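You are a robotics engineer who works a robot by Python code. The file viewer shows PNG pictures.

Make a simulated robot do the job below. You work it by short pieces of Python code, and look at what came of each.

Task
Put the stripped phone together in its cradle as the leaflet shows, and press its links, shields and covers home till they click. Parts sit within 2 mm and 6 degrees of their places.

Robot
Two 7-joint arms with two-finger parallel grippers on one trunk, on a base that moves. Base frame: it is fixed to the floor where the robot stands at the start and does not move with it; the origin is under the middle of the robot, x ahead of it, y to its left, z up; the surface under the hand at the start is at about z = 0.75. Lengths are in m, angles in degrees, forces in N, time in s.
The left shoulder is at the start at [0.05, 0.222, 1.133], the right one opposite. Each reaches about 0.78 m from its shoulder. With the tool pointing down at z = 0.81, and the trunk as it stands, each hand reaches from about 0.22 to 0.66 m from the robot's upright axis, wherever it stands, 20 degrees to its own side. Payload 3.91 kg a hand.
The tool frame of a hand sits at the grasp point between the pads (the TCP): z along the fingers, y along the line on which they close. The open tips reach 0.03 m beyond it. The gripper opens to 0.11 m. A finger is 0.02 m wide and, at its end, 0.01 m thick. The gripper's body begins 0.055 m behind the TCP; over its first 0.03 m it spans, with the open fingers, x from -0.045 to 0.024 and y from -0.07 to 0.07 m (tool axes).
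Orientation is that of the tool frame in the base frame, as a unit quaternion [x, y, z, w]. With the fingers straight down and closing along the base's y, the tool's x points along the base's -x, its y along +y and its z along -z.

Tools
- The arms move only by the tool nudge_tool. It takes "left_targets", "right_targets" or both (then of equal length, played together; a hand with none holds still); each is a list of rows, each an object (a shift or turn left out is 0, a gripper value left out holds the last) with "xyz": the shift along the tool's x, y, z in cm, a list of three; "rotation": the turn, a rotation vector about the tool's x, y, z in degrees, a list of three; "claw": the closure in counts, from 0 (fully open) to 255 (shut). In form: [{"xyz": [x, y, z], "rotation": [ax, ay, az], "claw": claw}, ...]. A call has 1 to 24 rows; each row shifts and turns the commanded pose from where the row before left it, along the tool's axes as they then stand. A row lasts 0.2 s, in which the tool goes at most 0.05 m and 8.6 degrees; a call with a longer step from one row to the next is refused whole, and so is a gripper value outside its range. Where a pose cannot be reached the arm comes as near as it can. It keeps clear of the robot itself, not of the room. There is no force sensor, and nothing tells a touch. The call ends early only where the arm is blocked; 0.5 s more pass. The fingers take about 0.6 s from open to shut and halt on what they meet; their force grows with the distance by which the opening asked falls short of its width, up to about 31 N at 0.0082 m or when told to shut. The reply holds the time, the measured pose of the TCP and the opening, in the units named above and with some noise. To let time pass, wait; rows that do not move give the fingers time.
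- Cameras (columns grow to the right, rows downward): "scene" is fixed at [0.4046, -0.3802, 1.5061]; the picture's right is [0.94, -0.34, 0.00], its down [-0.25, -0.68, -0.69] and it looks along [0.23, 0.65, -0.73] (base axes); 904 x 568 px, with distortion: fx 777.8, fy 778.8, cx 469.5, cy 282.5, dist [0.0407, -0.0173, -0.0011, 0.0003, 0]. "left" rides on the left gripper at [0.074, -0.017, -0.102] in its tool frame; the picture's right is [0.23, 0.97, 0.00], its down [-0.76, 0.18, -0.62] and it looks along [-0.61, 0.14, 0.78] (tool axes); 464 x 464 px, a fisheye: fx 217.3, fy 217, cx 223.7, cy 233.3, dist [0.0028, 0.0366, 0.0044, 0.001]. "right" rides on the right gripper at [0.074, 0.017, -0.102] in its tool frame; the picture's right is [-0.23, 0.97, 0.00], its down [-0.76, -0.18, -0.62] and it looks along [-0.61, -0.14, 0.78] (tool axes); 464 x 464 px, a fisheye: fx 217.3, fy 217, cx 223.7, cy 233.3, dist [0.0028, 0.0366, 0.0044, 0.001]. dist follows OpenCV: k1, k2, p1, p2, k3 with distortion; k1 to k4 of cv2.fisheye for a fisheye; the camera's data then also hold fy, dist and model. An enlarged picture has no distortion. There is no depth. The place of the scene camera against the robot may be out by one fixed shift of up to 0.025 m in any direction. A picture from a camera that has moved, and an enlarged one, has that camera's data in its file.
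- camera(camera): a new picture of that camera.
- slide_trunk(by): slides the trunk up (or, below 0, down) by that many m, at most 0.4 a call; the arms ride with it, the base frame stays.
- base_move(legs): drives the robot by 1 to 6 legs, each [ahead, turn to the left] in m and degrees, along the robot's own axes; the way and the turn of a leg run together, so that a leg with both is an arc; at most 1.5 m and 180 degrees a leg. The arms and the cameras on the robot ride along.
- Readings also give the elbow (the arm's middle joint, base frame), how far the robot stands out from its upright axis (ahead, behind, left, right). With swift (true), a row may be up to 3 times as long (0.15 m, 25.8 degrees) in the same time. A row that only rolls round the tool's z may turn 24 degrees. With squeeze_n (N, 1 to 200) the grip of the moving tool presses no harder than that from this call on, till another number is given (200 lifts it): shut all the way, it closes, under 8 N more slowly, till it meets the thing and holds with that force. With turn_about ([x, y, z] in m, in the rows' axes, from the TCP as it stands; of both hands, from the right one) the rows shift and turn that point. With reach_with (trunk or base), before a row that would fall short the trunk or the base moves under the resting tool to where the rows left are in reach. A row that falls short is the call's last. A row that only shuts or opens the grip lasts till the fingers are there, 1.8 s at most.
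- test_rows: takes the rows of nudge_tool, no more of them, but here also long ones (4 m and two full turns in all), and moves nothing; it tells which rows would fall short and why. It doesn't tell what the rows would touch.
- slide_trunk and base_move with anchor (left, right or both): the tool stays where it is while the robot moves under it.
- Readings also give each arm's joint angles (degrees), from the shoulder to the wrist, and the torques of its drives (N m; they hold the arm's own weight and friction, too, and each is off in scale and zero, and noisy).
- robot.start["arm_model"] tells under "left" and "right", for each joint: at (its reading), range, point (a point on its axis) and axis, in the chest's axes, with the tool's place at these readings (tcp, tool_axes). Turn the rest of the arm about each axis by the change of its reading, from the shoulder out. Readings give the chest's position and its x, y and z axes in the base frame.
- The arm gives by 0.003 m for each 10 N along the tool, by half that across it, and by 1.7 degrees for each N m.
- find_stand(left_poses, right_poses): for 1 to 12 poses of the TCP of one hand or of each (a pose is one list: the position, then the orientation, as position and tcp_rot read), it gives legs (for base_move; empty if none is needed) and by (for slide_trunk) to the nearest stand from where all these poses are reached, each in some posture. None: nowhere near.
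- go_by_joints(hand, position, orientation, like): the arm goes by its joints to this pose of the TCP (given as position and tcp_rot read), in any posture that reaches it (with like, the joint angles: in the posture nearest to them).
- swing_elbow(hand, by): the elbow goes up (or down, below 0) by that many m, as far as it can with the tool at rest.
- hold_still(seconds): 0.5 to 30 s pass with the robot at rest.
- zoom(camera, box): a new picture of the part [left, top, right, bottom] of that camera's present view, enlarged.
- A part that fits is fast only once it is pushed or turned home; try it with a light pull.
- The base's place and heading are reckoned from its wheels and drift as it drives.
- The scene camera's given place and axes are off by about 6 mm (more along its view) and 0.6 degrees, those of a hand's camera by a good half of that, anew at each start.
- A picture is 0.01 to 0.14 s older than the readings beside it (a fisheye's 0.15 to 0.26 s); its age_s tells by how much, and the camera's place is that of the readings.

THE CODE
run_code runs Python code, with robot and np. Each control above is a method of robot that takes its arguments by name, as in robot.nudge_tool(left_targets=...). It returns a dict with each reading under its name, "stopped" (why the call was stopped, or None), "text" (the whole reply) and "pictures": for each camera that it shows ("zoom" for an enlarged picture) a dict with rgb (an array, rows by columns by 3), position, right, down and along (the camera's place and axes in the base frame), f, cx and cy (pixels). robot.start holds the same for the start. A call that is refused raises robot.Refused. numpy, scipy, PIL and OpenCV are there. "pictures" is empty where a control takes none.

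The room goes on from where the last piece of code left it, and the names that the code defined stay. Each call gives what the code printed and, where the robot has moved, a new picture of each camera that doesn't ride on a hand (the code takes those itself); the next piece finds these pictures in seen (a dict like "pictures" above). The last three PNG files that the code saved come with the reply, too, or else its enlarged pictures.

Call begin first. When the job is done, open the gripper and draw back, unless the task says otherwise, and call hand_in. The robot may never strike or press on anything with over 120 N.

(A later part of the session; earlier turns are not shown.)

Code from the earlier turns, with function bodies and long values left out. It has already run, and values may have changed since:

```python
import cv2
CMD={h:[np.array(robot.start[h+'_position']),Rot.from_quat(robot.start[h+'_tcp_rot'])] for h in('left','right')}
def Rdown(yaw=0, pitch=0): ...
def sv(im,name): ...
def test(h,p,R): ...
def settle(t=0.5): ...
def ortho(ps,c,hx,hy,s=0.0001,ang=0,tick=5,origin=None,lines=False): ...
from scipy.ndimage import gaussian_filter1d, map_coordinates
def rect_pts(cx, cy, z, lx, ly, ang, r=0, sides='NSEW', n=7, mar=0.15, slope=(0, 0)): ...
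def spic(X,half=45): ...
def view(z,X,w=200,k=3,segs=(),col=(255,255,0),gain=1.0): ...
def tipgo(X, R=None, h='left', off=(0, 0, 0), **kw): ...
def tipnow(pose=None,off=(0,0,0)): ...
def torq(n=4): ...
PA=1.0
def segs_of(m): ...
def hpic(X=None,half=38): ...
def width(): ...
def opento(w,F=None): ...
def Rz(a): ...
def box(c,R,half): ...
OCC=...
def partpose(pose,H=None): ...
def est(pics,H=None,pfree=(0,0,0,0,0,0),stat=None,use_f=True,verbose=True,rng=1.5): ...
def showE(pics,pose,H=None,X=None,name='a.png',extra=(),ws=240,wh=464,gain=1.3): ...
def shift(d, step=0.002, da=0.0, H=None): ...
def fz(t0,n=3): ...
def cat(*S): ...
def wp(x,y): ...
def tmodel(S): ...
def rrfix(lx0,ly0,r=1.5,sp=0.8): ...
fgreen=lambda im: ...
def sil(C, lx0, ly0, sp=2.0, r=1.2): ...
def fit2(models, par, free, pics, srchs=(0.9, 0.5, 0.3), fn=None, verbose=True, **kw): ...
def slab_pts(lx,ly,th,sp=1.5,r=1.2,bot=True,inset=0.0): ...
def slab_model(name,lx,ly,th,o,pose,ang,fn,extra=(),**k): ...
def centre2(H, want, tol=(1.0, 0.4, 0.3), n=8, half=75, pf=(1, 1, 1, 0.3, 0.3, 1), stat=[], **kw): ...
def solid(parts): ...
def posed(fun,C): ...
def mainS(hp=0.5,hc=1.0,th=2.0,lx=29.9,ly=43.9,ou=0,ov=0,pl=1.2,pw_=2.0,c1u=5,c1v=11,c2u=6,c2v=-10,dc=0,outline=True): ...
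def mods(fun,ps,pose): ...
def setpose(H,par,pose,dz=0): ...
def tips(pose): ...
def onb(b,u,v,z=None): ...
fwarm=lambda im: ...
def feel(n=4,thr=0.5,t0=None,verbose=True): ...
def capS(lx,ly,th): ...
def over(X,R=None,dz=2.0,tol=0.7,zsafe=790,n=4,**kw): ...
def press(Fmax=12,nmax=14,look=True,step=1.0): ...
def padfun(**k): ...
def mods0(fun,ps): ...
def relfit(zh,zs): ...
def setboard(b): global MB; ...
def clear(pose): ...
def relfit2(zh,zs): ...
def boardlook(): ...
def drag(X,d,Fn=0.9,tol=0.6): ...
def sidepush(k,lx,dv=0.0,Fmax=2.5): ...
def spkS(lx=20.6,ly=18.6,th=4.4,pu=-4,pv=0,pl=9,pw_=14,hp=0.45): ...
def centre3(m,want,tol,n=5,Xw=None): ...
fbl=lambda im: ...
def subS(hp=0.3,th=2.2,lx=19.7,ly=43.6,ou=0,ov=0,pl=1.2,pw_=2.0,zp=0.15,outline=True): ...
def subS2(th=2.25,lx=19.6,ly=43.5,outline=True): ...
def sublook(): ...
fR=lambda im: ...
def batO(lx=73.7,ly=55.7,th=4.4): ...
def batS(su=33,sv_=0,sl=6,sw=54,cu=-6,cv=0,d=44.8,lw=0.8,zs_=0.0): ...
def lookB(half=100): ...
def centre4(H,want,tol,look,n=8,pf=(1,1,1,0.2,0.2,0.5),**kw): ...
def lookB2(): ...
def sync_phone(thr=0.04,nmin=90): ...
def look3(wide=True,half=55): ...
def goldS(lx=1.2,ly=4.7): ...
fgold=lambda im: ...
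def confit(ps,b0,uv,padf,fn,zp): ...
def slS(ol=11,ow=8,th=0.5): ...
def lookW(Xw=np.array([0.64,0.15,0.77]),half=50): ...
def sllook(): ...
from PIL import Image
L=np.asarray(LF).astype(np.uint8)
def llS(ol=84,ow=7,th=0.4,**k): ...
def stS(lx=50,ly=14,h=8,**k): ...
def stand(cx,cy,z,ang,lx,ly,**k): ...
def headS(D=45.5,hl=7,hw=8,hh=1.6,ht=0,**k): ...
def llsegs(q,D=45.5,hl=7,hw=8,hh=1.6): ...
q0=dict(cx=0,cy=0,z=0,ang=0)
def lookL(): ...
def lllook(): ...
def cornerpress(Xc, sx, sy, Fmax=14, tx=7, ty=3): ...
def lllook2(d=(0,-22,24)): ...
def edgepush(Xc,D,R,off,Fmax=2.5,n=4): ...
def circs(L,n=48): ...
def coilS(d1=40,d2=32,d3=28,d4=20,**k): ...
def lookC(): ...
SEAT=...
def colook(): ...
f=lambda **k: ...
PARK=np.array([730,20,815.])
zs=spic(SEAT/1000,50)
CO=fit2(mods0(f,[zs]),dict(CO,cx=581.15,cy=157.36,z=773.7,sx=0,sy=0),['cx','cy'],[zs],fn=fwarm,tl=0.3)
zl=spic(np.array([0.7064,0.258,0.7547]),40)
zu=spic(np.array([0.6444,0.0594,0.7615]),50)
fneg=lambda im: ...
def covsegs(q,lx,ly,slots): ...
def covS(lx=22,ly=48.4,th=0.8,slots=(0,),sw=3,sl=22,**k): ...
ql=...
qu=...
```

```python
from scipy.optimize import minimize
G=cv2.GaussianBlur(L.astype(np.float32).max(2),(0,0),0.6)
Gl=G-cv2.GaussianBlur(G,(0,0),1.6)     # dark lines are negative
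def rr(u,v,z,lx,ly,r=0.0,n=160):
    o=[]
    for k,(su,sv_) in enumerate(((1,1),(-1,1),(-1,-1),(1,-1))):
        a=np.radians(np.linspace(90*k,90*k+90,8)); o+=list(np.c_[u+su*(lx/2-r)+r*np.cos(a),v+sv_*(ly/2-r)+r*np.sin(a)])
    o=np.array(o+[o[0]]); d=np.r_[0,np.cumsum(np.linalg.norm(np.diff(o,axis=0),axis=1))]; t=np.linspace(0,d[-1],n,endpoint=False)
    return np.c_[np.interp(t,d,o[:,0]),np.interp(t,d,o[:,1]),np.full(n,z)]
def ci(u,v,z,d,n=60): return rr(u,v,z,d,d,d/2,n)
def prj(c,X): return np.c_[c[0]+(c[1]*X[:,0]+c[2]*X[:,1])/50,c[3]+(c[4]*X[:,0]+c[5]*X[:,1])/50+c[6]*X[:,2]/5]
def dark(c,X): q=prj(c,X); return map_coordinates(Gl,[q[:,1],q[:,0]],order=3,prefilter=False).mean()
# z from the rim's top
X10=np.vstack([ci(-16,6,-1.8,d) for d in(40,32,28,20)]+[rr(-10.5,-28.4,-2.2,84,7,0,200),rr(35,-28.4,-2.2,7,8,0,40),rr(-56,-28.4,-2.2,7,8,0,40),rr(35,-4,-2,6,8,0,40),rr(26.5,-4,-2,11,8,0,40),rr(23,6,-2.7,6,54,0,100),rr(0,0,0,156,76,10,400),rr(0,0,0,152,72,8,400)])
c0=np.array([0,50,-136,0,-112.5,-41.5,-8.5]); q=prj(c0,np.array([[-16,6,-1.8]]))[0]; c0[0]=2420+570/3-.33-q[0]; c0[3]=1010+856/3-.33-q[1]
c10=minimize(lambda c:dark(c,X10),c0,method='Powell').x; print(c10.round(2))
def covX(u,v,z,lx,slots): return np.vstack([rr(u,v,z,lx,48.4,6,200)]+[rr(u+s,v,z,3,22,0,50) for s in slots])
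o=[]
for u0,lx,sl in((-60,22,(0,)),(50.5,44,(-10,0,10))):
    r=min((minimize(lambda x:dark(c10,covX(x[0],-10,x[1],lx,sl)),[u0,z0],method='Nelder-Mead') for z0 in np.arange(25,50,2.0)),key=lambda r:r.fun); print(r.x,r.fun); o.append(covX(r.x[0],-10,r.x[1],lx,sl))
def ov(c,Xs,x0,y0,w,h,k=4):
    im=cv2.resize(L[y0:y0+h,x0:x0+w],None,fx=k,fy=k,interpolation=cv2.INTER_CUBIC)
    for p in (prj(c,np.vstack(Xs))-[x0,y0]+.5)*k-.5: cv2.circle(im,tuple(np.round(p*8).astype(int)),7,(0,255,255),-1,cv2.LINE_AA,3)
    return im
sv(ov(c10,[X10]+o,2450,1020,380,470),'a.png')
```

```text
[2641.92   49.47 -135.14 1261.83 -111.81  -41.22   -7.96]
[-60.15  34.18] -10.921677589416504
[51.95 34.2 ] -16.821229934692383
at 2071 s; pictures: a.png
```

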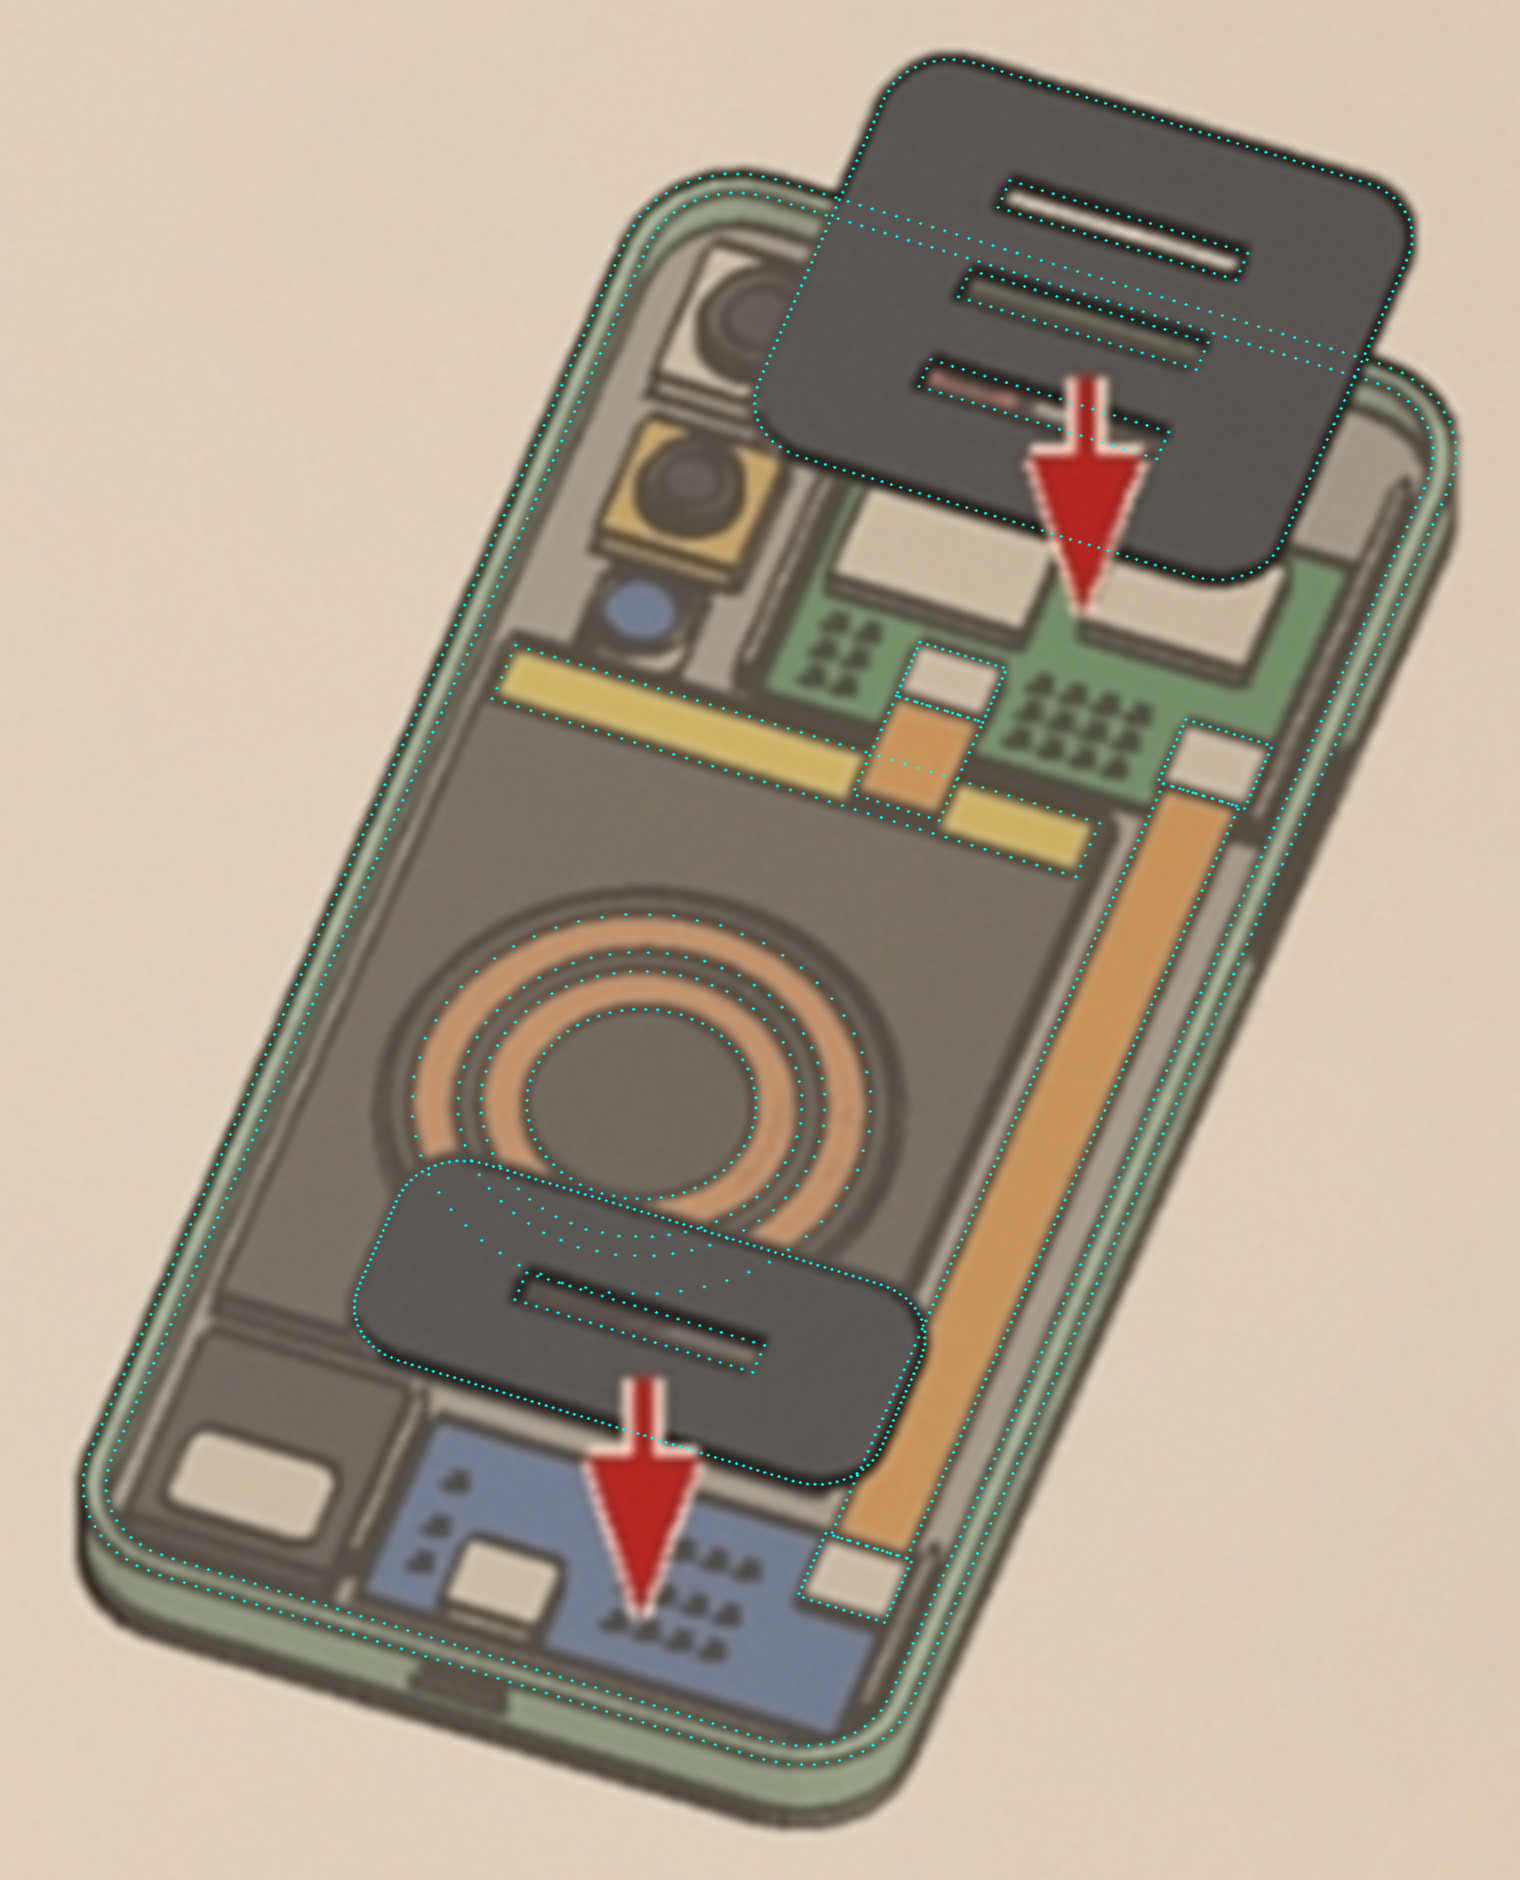

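```python
rimo=rr(0,0,0,156,76,10,500); rimi=rr(0,0,0,152,72,8,500)
vis=lambda X:X[(X[:,0]<-66)|((X[:,1]<-33)&(X[:,0]<72))]
llx=rr(-10.5,-28.4,-2.2,84,7,0,300); llx=llx[(llx[:,1]<-31.8)&(llx[:,0]>-46)&(llx[:,0]<26)]
def bk(h): return np.vstack([rr(0,0,h,156,76,10,500),ci(64,24,h,12),ci(46,24,h,10)])
c0=c10.copy(); c0[0]=130+587/3; c0[3]=1640+850/3
best=None
for dy in(-12,-9,-6,-3,0,3):
    x0=np.r_[c0,34.0]; x0[3]+=dy
    r=minimize(lambda x:dark(np.r_[x[:6],c10[6]],np.vstack([vis(rimo),vis(rimi),llx,bk(x[7])])),x0,method='Powell')
    if best is None or r.fun<best.fun: best=r
c11=np.r_[best.x[:6],c10[6]]; print(c11.round(2),best.x[7],best.fun)
def lowX(u,v): X=covX(u,v,-0.8,22,(0,)); return X[(X[:,0]<u+2.5)|(X[:,1]<v-19)]
def upX(u,v): X=rr(u,v,-0.8,44,48.4,6,300); return X[X[:,1]<v-20.5]
r1=minimize(lambda x:dark(c11,lowX(*x)),[-60,-10],method='Nelder-Mead'); r2=minimize(lambda x:dark(c11,upX(*x)),[51,-10],method='Nelder-Mead'); print(r1.x,r2.x)
sv(ov(c11,[vis(rimo),vis(rimi),llx,bk(best.x[7]),lowX(-60,-10),upX(52,-10)],150,1660,350,460),'a.png')
```

```text
[ 328.72   47.71 -134.99 1917.28 -108.1   -42.18   -7.96] 35.2782768285881 -6.690433
[-65.98  -8.97] [48.45 -9.51]
at 2071 s; pictures: a.png
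```

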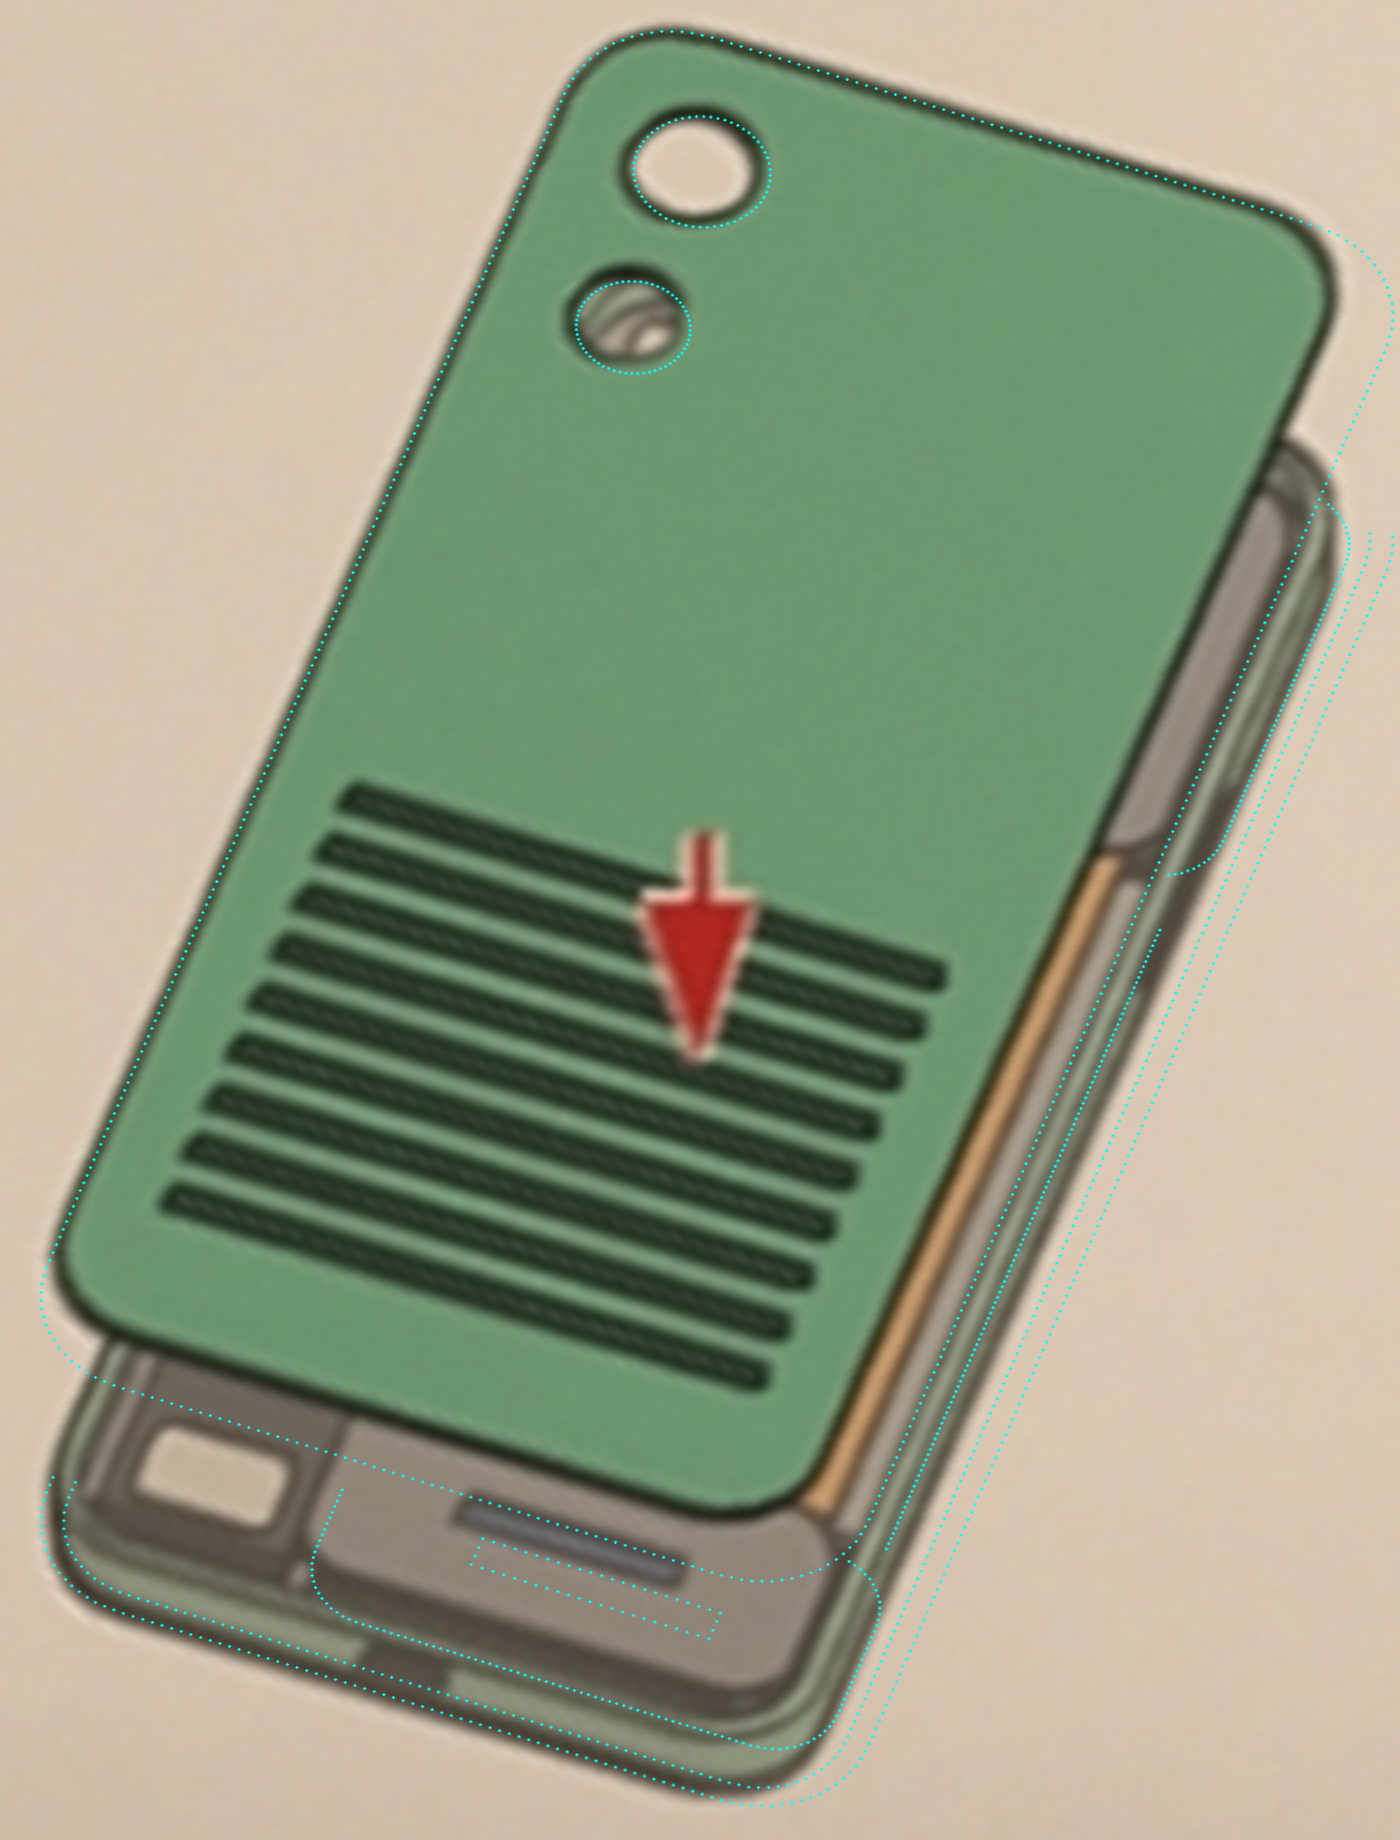

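```python
x0=np.r_[c10*0.948,36.0]; x0[0]=323.5; x0[3]=1909; f6=x0[6]
best=None
for dy in(-1,0,1):
  for dh in(-1,0,1):
    x=x0.copy(); x[3]+=dy; x[7]+=dh
    r=minimize(lambda x:dark(np.r_[x[:6],f6],np.vstack([vis(rimo),vis(rimi),llx,bk(x[7])])),x,method='BFGS')
    if best is None or r.fun<best.fun: best=r
c11=np.r_[best.x[:6],f6]; print(c11.round(2),best.x[7],best.fun)
r1=minimize(lambda x:dark(c11,lowX(*x)),[-60,-10],method='BFGS'); r2=minimize(lambda x:dark(c11,upX(*x)),[51.5,-10],method='BFGS'); print(r1.x,r2.x)
sv(ov(c11,[vis(rimo),vis(rimi),llx,bk(best.x[7]),lowX(-60,-10),upX(52,-10)],150,1660,350,460),'a.png')
```

```text
[ 323.5    46.9  -128.11 1910.   -105.99  -39.08   -7.55] 35.0 -1.3490686
[-59.68 -10.  ] [ 51.5 -10. ]
at 2071 s; pictures: a.png
```

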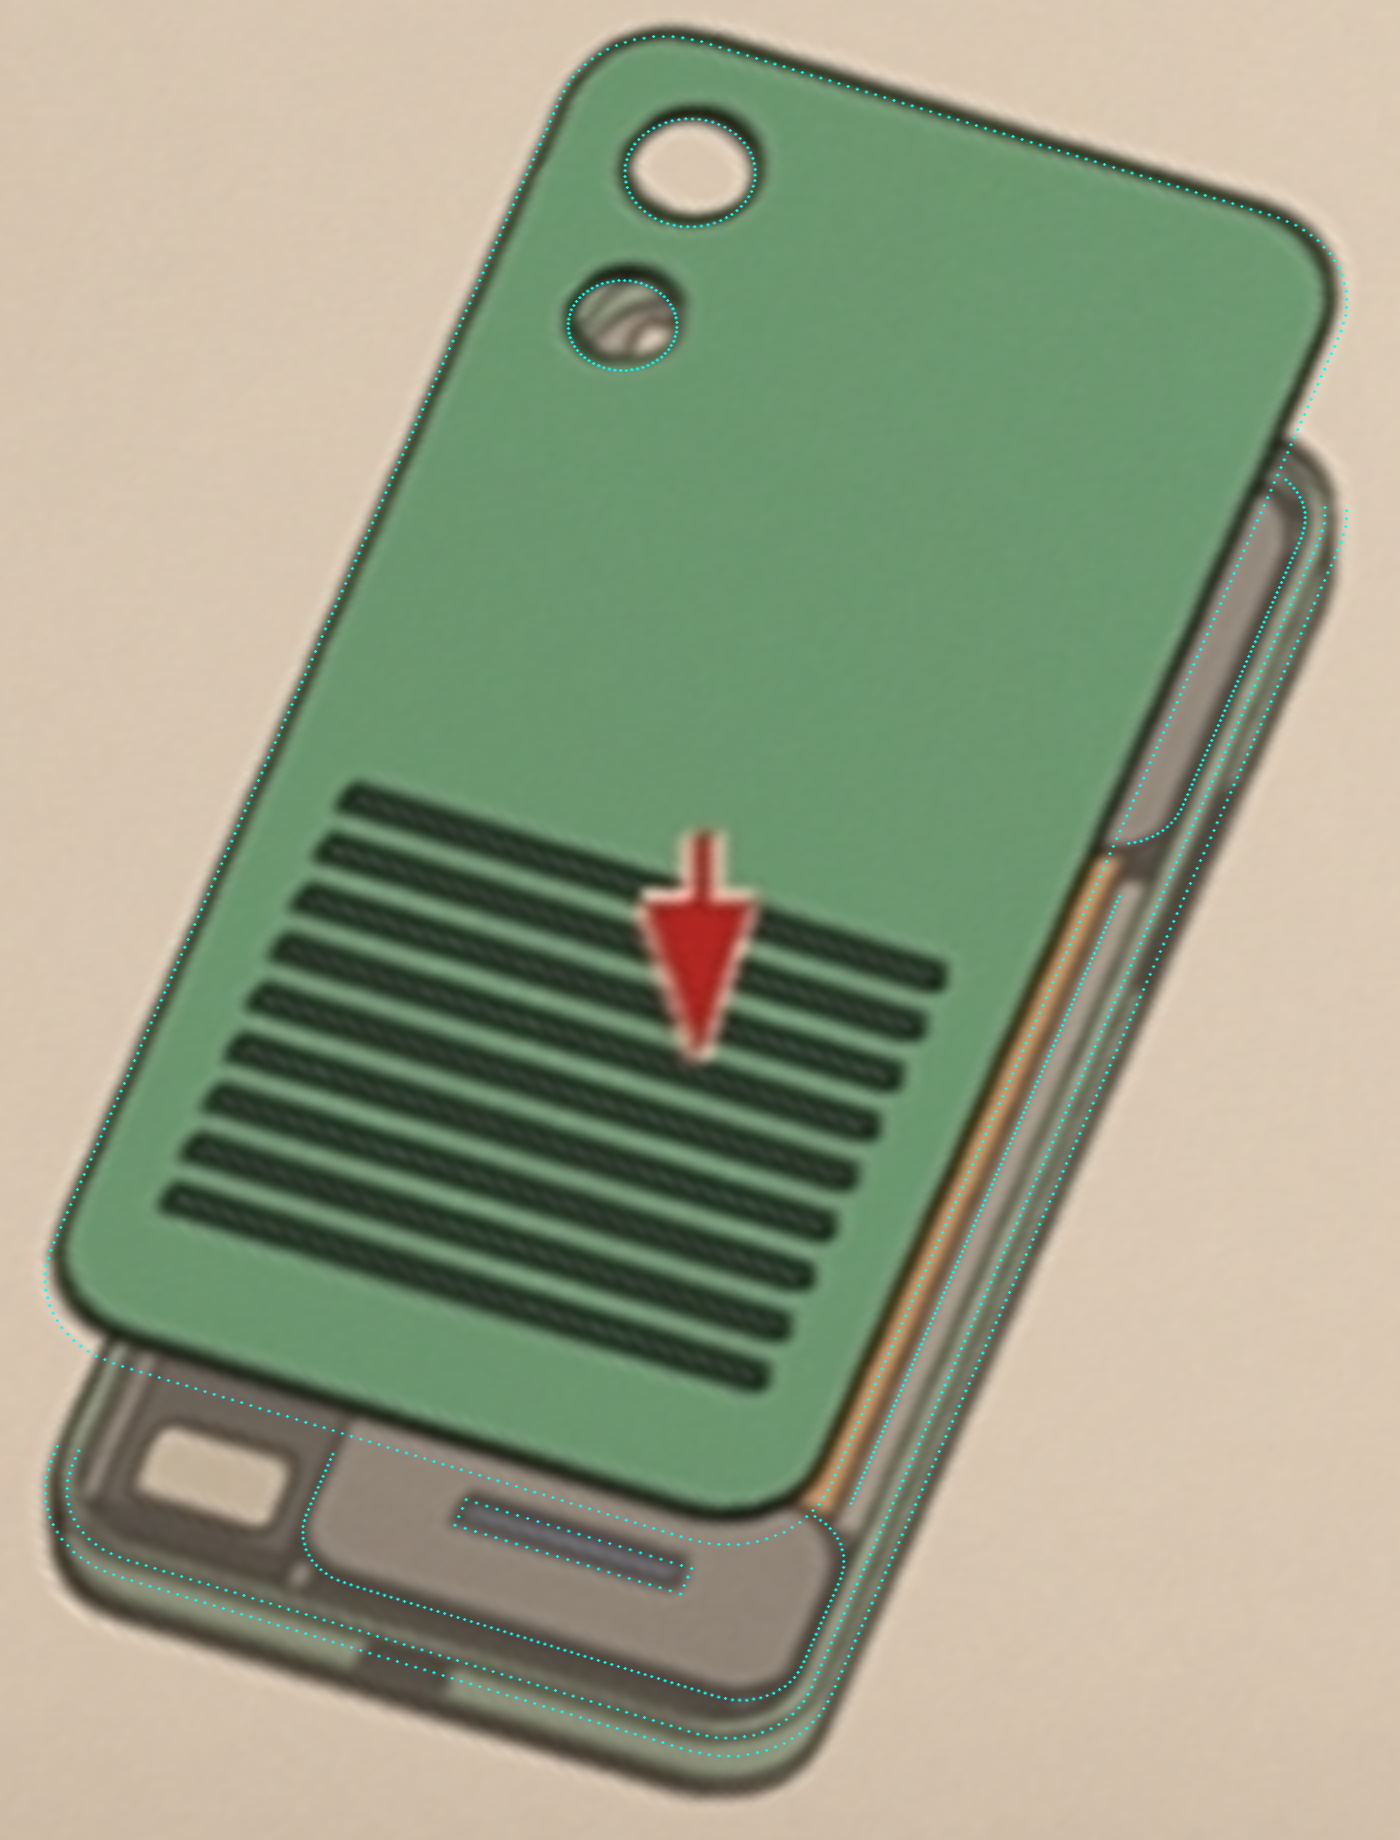

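```python
Gl=Gl.astype(np.float64)
def bk2(h,lx=156,ly=76): return rr(0,0,h,lx,ly,10,500)
x0=np.r_[c10*0.933,37.0]; x0[0]=323.3; x0[3]=1909; f6=x0[6]
best=None
for dy in(-1.5,-0.5,0.5):
  for dh in(-1,0,1):
    x=x0.copy(); x[3]+=dy; x[7]+=dh
    r=minimize(lambda x:dark(np.r_[x[:6],f6],np.vstack([vis(rimo),vis(rimi),llx,bk2(x[7])])),x,method='BFGS',options=dict(eps=1e-4))
    if best is None or r.fun<best.fun: best=r
c11=np.r_[best.x[:6],f6]; print(c11.round(2),best.x[7],best.fun)
r1=minimize(lambda x:dark(c11,lowX(*x)),[-60,-10],method='BFGS'); r2=minimize(lambda x:dark(c11,upX(*x)),[51.5,-10],method='BFGS'); print(r1.x,r2.x)
sv(ov(c11,[vis(rimo),vis(rimi),llx,bk(best.x[7]),lowX(-60,-10),upX(52,-10)],150,1660,350,460),'a.png')
```

```text
[ 323.47   46.33 -124.81 1908.22 -104.25  -38.44   -7.43] 37.15338688317044 -14.730950147614339
[-61.3  -10.47] [ 50.88 -11.01]
at 2071 s; pictures: a.png
```

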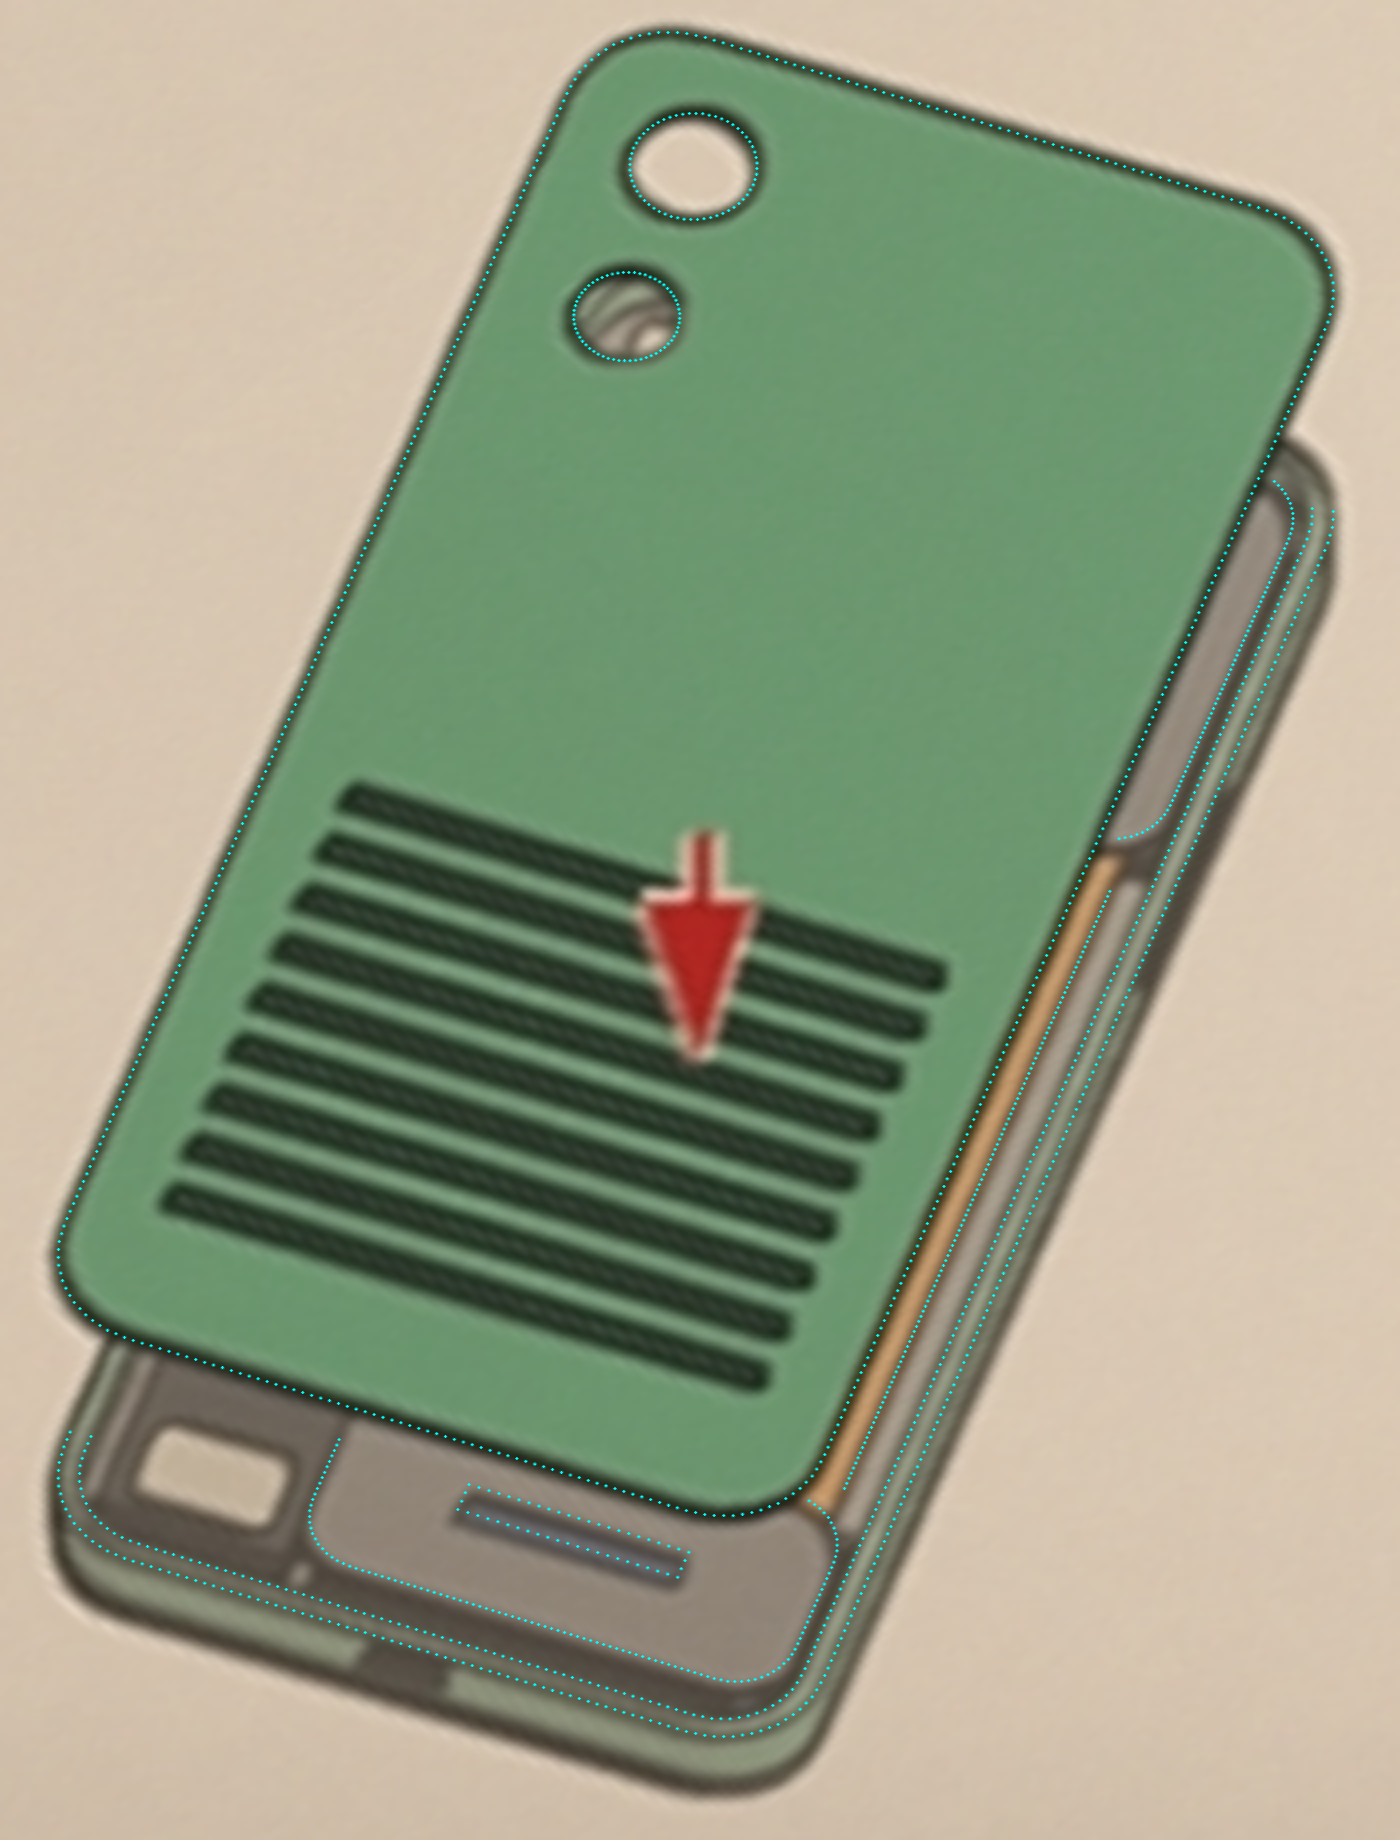

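```python
OCC['coil']=box([CO['cx'],CO['cy'],773.2],Rz(PA),[16,16,0.4])
P_,N_,T_,Fv=covS(21.86,48.4,0.8,(0,),3.08,22)
HV=dict(name='low',pts=(P_,N_,T_),face=Fv,fn=fneg,segs=covsegs(q0,22,48.4,(0,)),h=0.8,boxes=[([0,0,-0.4],[11,24.2,0.4])])
Lc=np.array([ql['cx'],ql['cy'],754.7]); R=Rdown(ql['ang']-90)
print(test('left',(Lc+[0,0,32])/1000,R))
tipgo([720,120,815]); tipgo(np.r_[Lc[:2],800],R); opento(27,10); tipgo(Lc+[0,0,9],R,step=0.008); tipgo(Lc+[0,0,4],step=0.002); settle()
def lookV():
    X=tipnow()/1000; U=CMD['left'][1]
    return [hpic(X+U.apply([0.0,0,0.003]),55),spic(X+U.apply([0,0,0.003]),45)]
HV=dict(HV,t=R.inv().apply(Lc-tipnow()),R=R.inv()*Rz(ql['ang']))
pics=lookV(); pose,h=est(pics,HV,(1,1,1,0.1,0.1,0.3),stat=[],use_f=True,rng=2.0); c,Rp=partpose(pose,h); print(c,np.degrees(Rp.as_rotvec()),width())
showE(pics,pose,h,ws=600,name='a.png')
```

```text
every row is in reach
  dtip [-0.14 -0.51 -0.52] sd [0.22 0.42 0.5 ] drot [-0.03  0.    0.07] [('lp', 92, 0.03), ('sf', 25, 0.03), ('sp', 49, 0.01)]
  part in tool [0.6  0.72 3.97] dR [ 0.01 -0.04  0.1 ] sd [0.04 0.02 0.07 0.09 0.09 0.1 ]
[706.55 257.44 754.24] [-0.05  0.   24.5 ] 26.8
at 2079 s; pictures: scene, a.png
```

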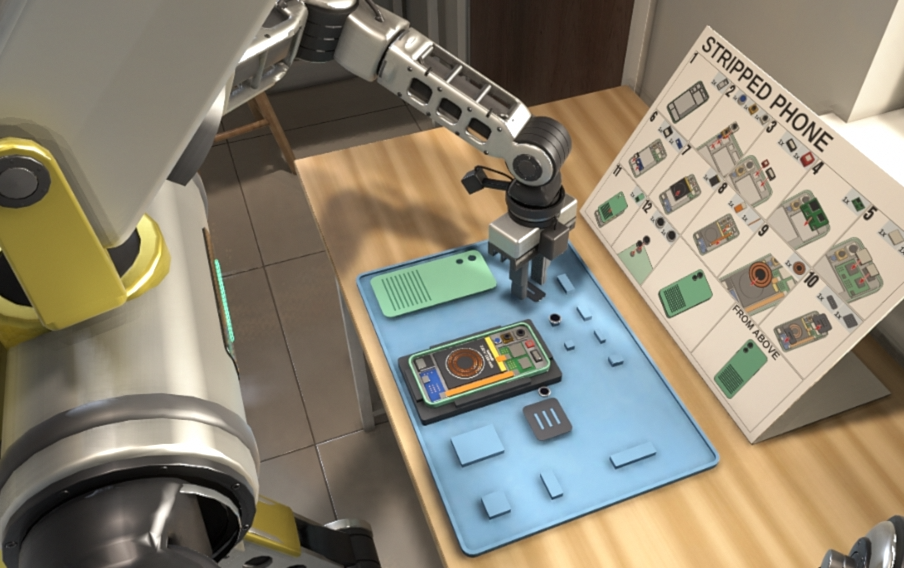

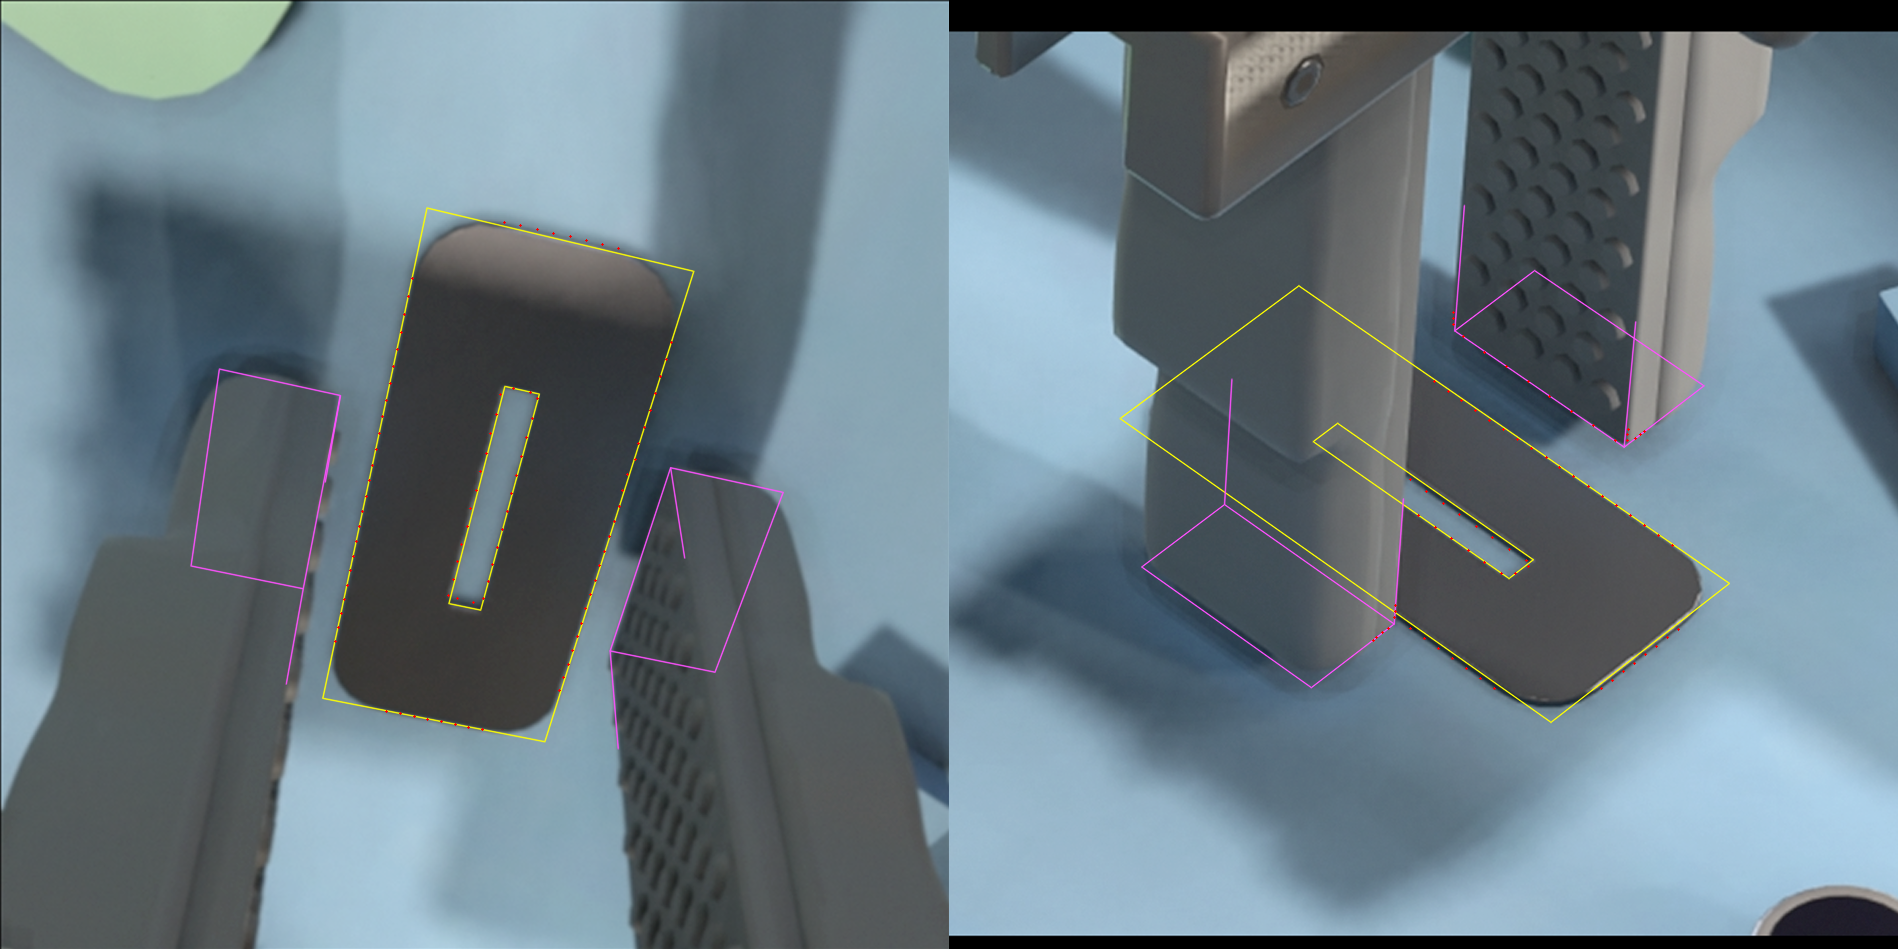

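```python
HV=h
pics,pose,HV=centre4(HV,(0,0,2.3),(0.9,0.35,0.4),lookV,n=8,pf=(0.7,0.7,0.7,0.1,0.1,0.3),stat=[],use_f=True)
t0,_=torq(5)
for i in range(4):
    shift([0,0,-1.0]); F=fz(t0,4); HV=dict(HV,t=HV['t']-[0,0,1.0])
    pics=lookV(); pose,HV=est(pics,HV,(0.4,0.4,0.6,0.1,0.1,0.2),stat=[],use_f=True,verbose=False); print('F',F.round(1),HV['t'].round(2))
    if F[2]>0.4 or HV['t'][2]<-0.45: break
showE(pics,pose,HV,ws=600,name='a.png')
```

```text
0 in tool [0.59 0.72 3.98] part [706.55 257.43 754.25] rel [-0.08  0.   24.49] tool [  0.01   0.   -65.39] {'lp': 90, 'sf': 26, 'sp': 49}
1 in tool [ 0.61 -0.77  2.02] part [706.44 257.23 754.5 ] rel [-0.1   0.01 24.47] tool [  0.     0.01 -65.42] {'lp': 89, 'sf': 24, 'sp': 47}
2 in tool [0.17 0.01 2.17] part [706.45 257.2  754.51] rel [-0.13 -0.   24.48] tool [  0.01   0.01 -65.4 ] {'lp': 91, 'sf': 25, 'sp': 48}
F [ 0.1 -0.   0. ] [ 0.06 -0.    1.27]
F [ 0.1 -0.  -0.1] [ 0.09 -0.01  0.23]
F [0.1 0.4 0.7] [ 0.06 -0.04 -0.52]
at 2091 s; pictures: scene, a.png
```

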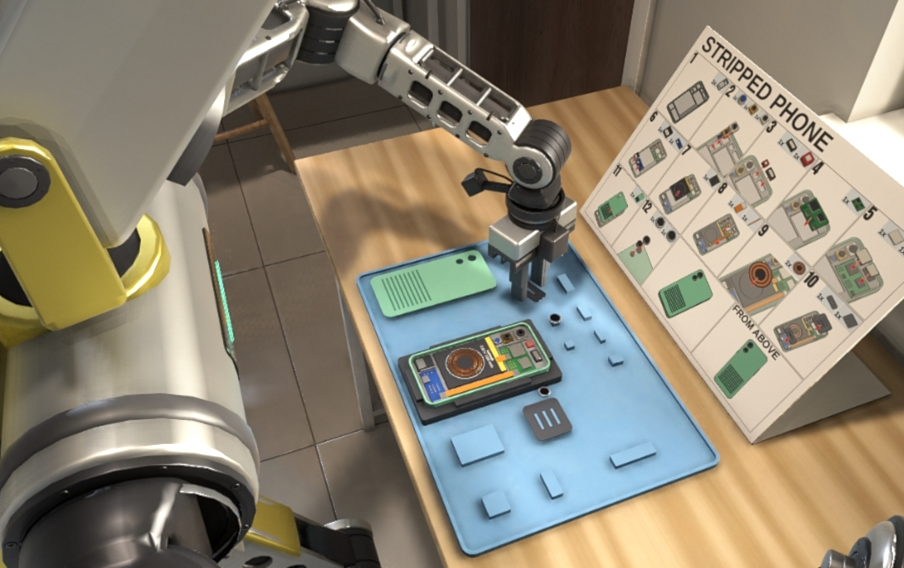

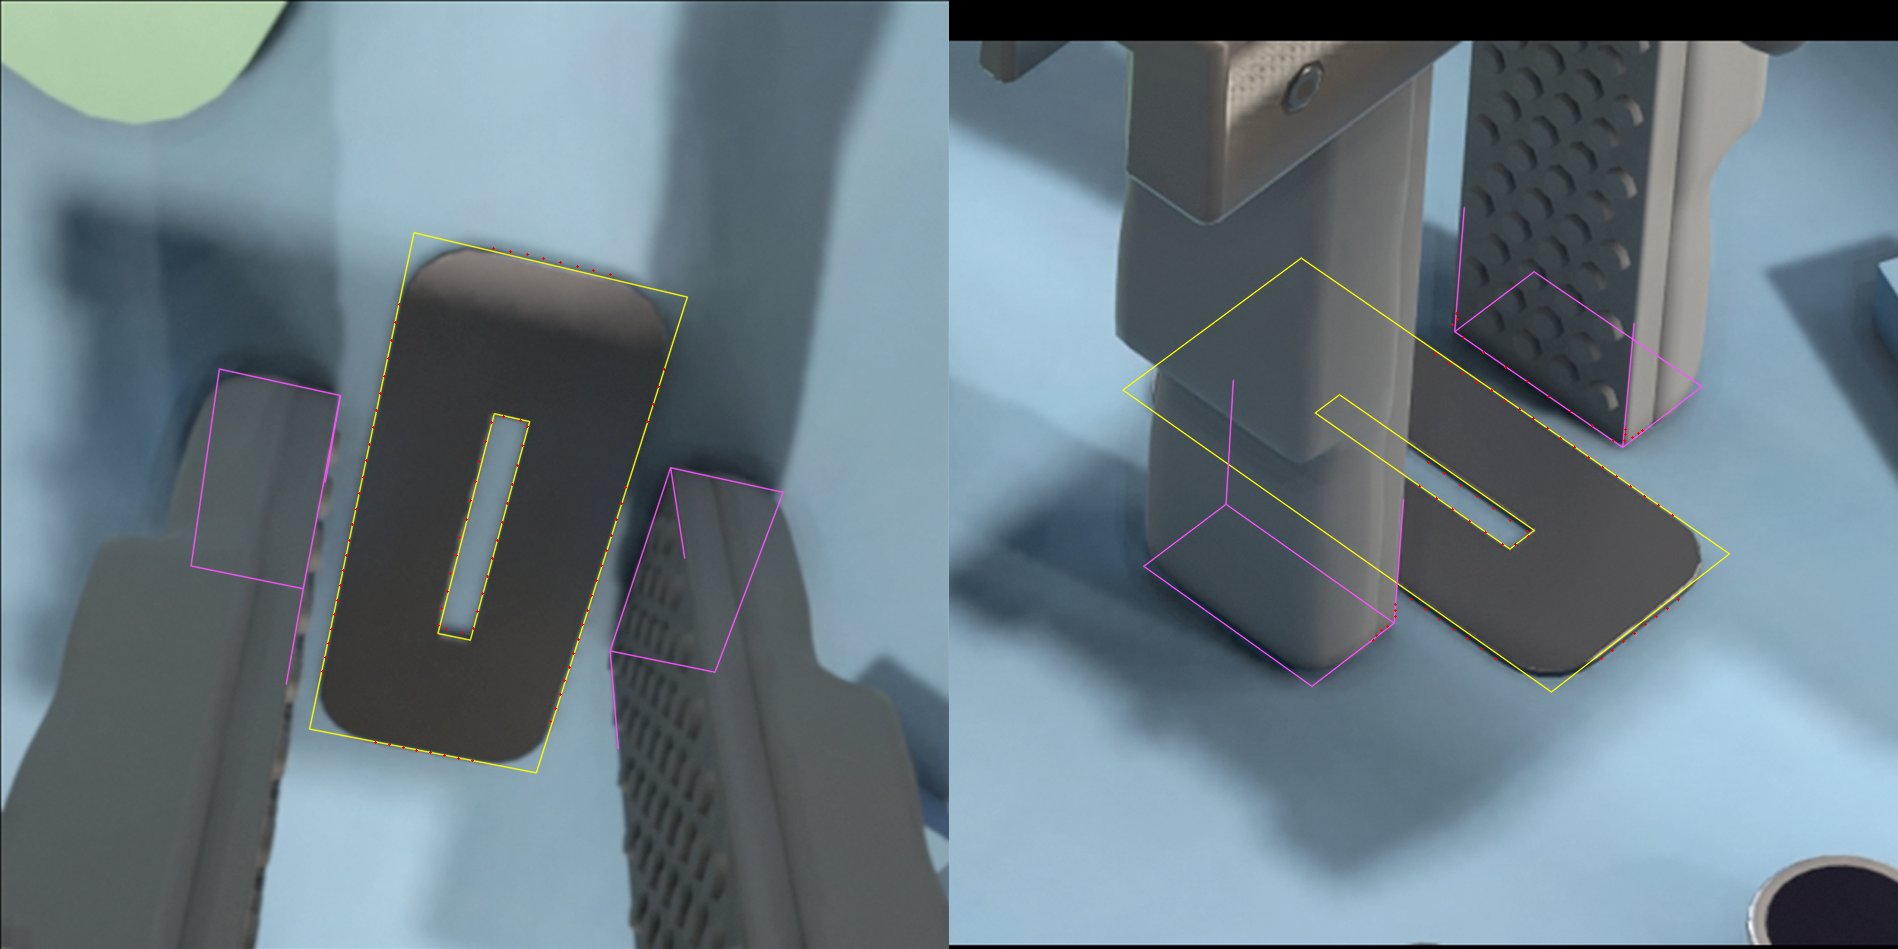

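```python
opento(22.6,1.5); print(width()); opento(17.5,1.5); settle(); print(width(),fz(t0,2).round(1))
pics=lookV(); pose,HV=est(pics,HV,(0.4,0.4,0.5,1,1,0.5),stat=[],use_f=True); c,Rp=partpose(pose,HV); print(c,np.degrees(Rp.as_rotvec()))
if 21<width()<22.5:
    shift([0,0,1.0]); shift([0,0,1.0]); settle(1.0)
    pics=lookV(); pose,HV=est(pics,HV,(0.4,0.4,0.8,1,1,0.5),stat=[],use_f=True); c,Rp=partpose(pose,HV); print(c,np.degrees(Rp.as_rotvec()),width())
showE(pics,pose,HV,ws=600,name='a.png')
```

```text
21.9
21.8 [0.1 0.  0.1]
  dtip [-0.17  0.11 -0.01] sd [0.22 0.43 0.51] drot [ 0.01  0.01 -0.  ] [('lp', 64, 0.04), ('sf', 13, 0.07), ('sp', 35, 0.01)]
  part in tool [ 0.01 -0.1  -0.36] dR [-0.1  -0.2   0.04] sd [0.06 0.03 0.12 0.34 0.22 0.13]
[706.24 257.19 754.09] [-0.37 -0.15 24.34]
  dtip [-0.36 -0.1  -0.29] sd [0.22 0.43 0.51] drot [ 0.02  0.   -0.01] [('lp', 49, 0.07), ('sf', 17, 0.02), ('sp', 31, 0.04)]
  part in tool [ 0.38 -0.4  -0.54] dR [ 0.57 -0.79 -0.47] sd [0.05 0.04 0.11 0.41 0.23 0.19]
[705.62 257.2  755.99] [-1.26  0.23 24.8 ] 21.8
at 2100 s; pictures: scene, a.png
```

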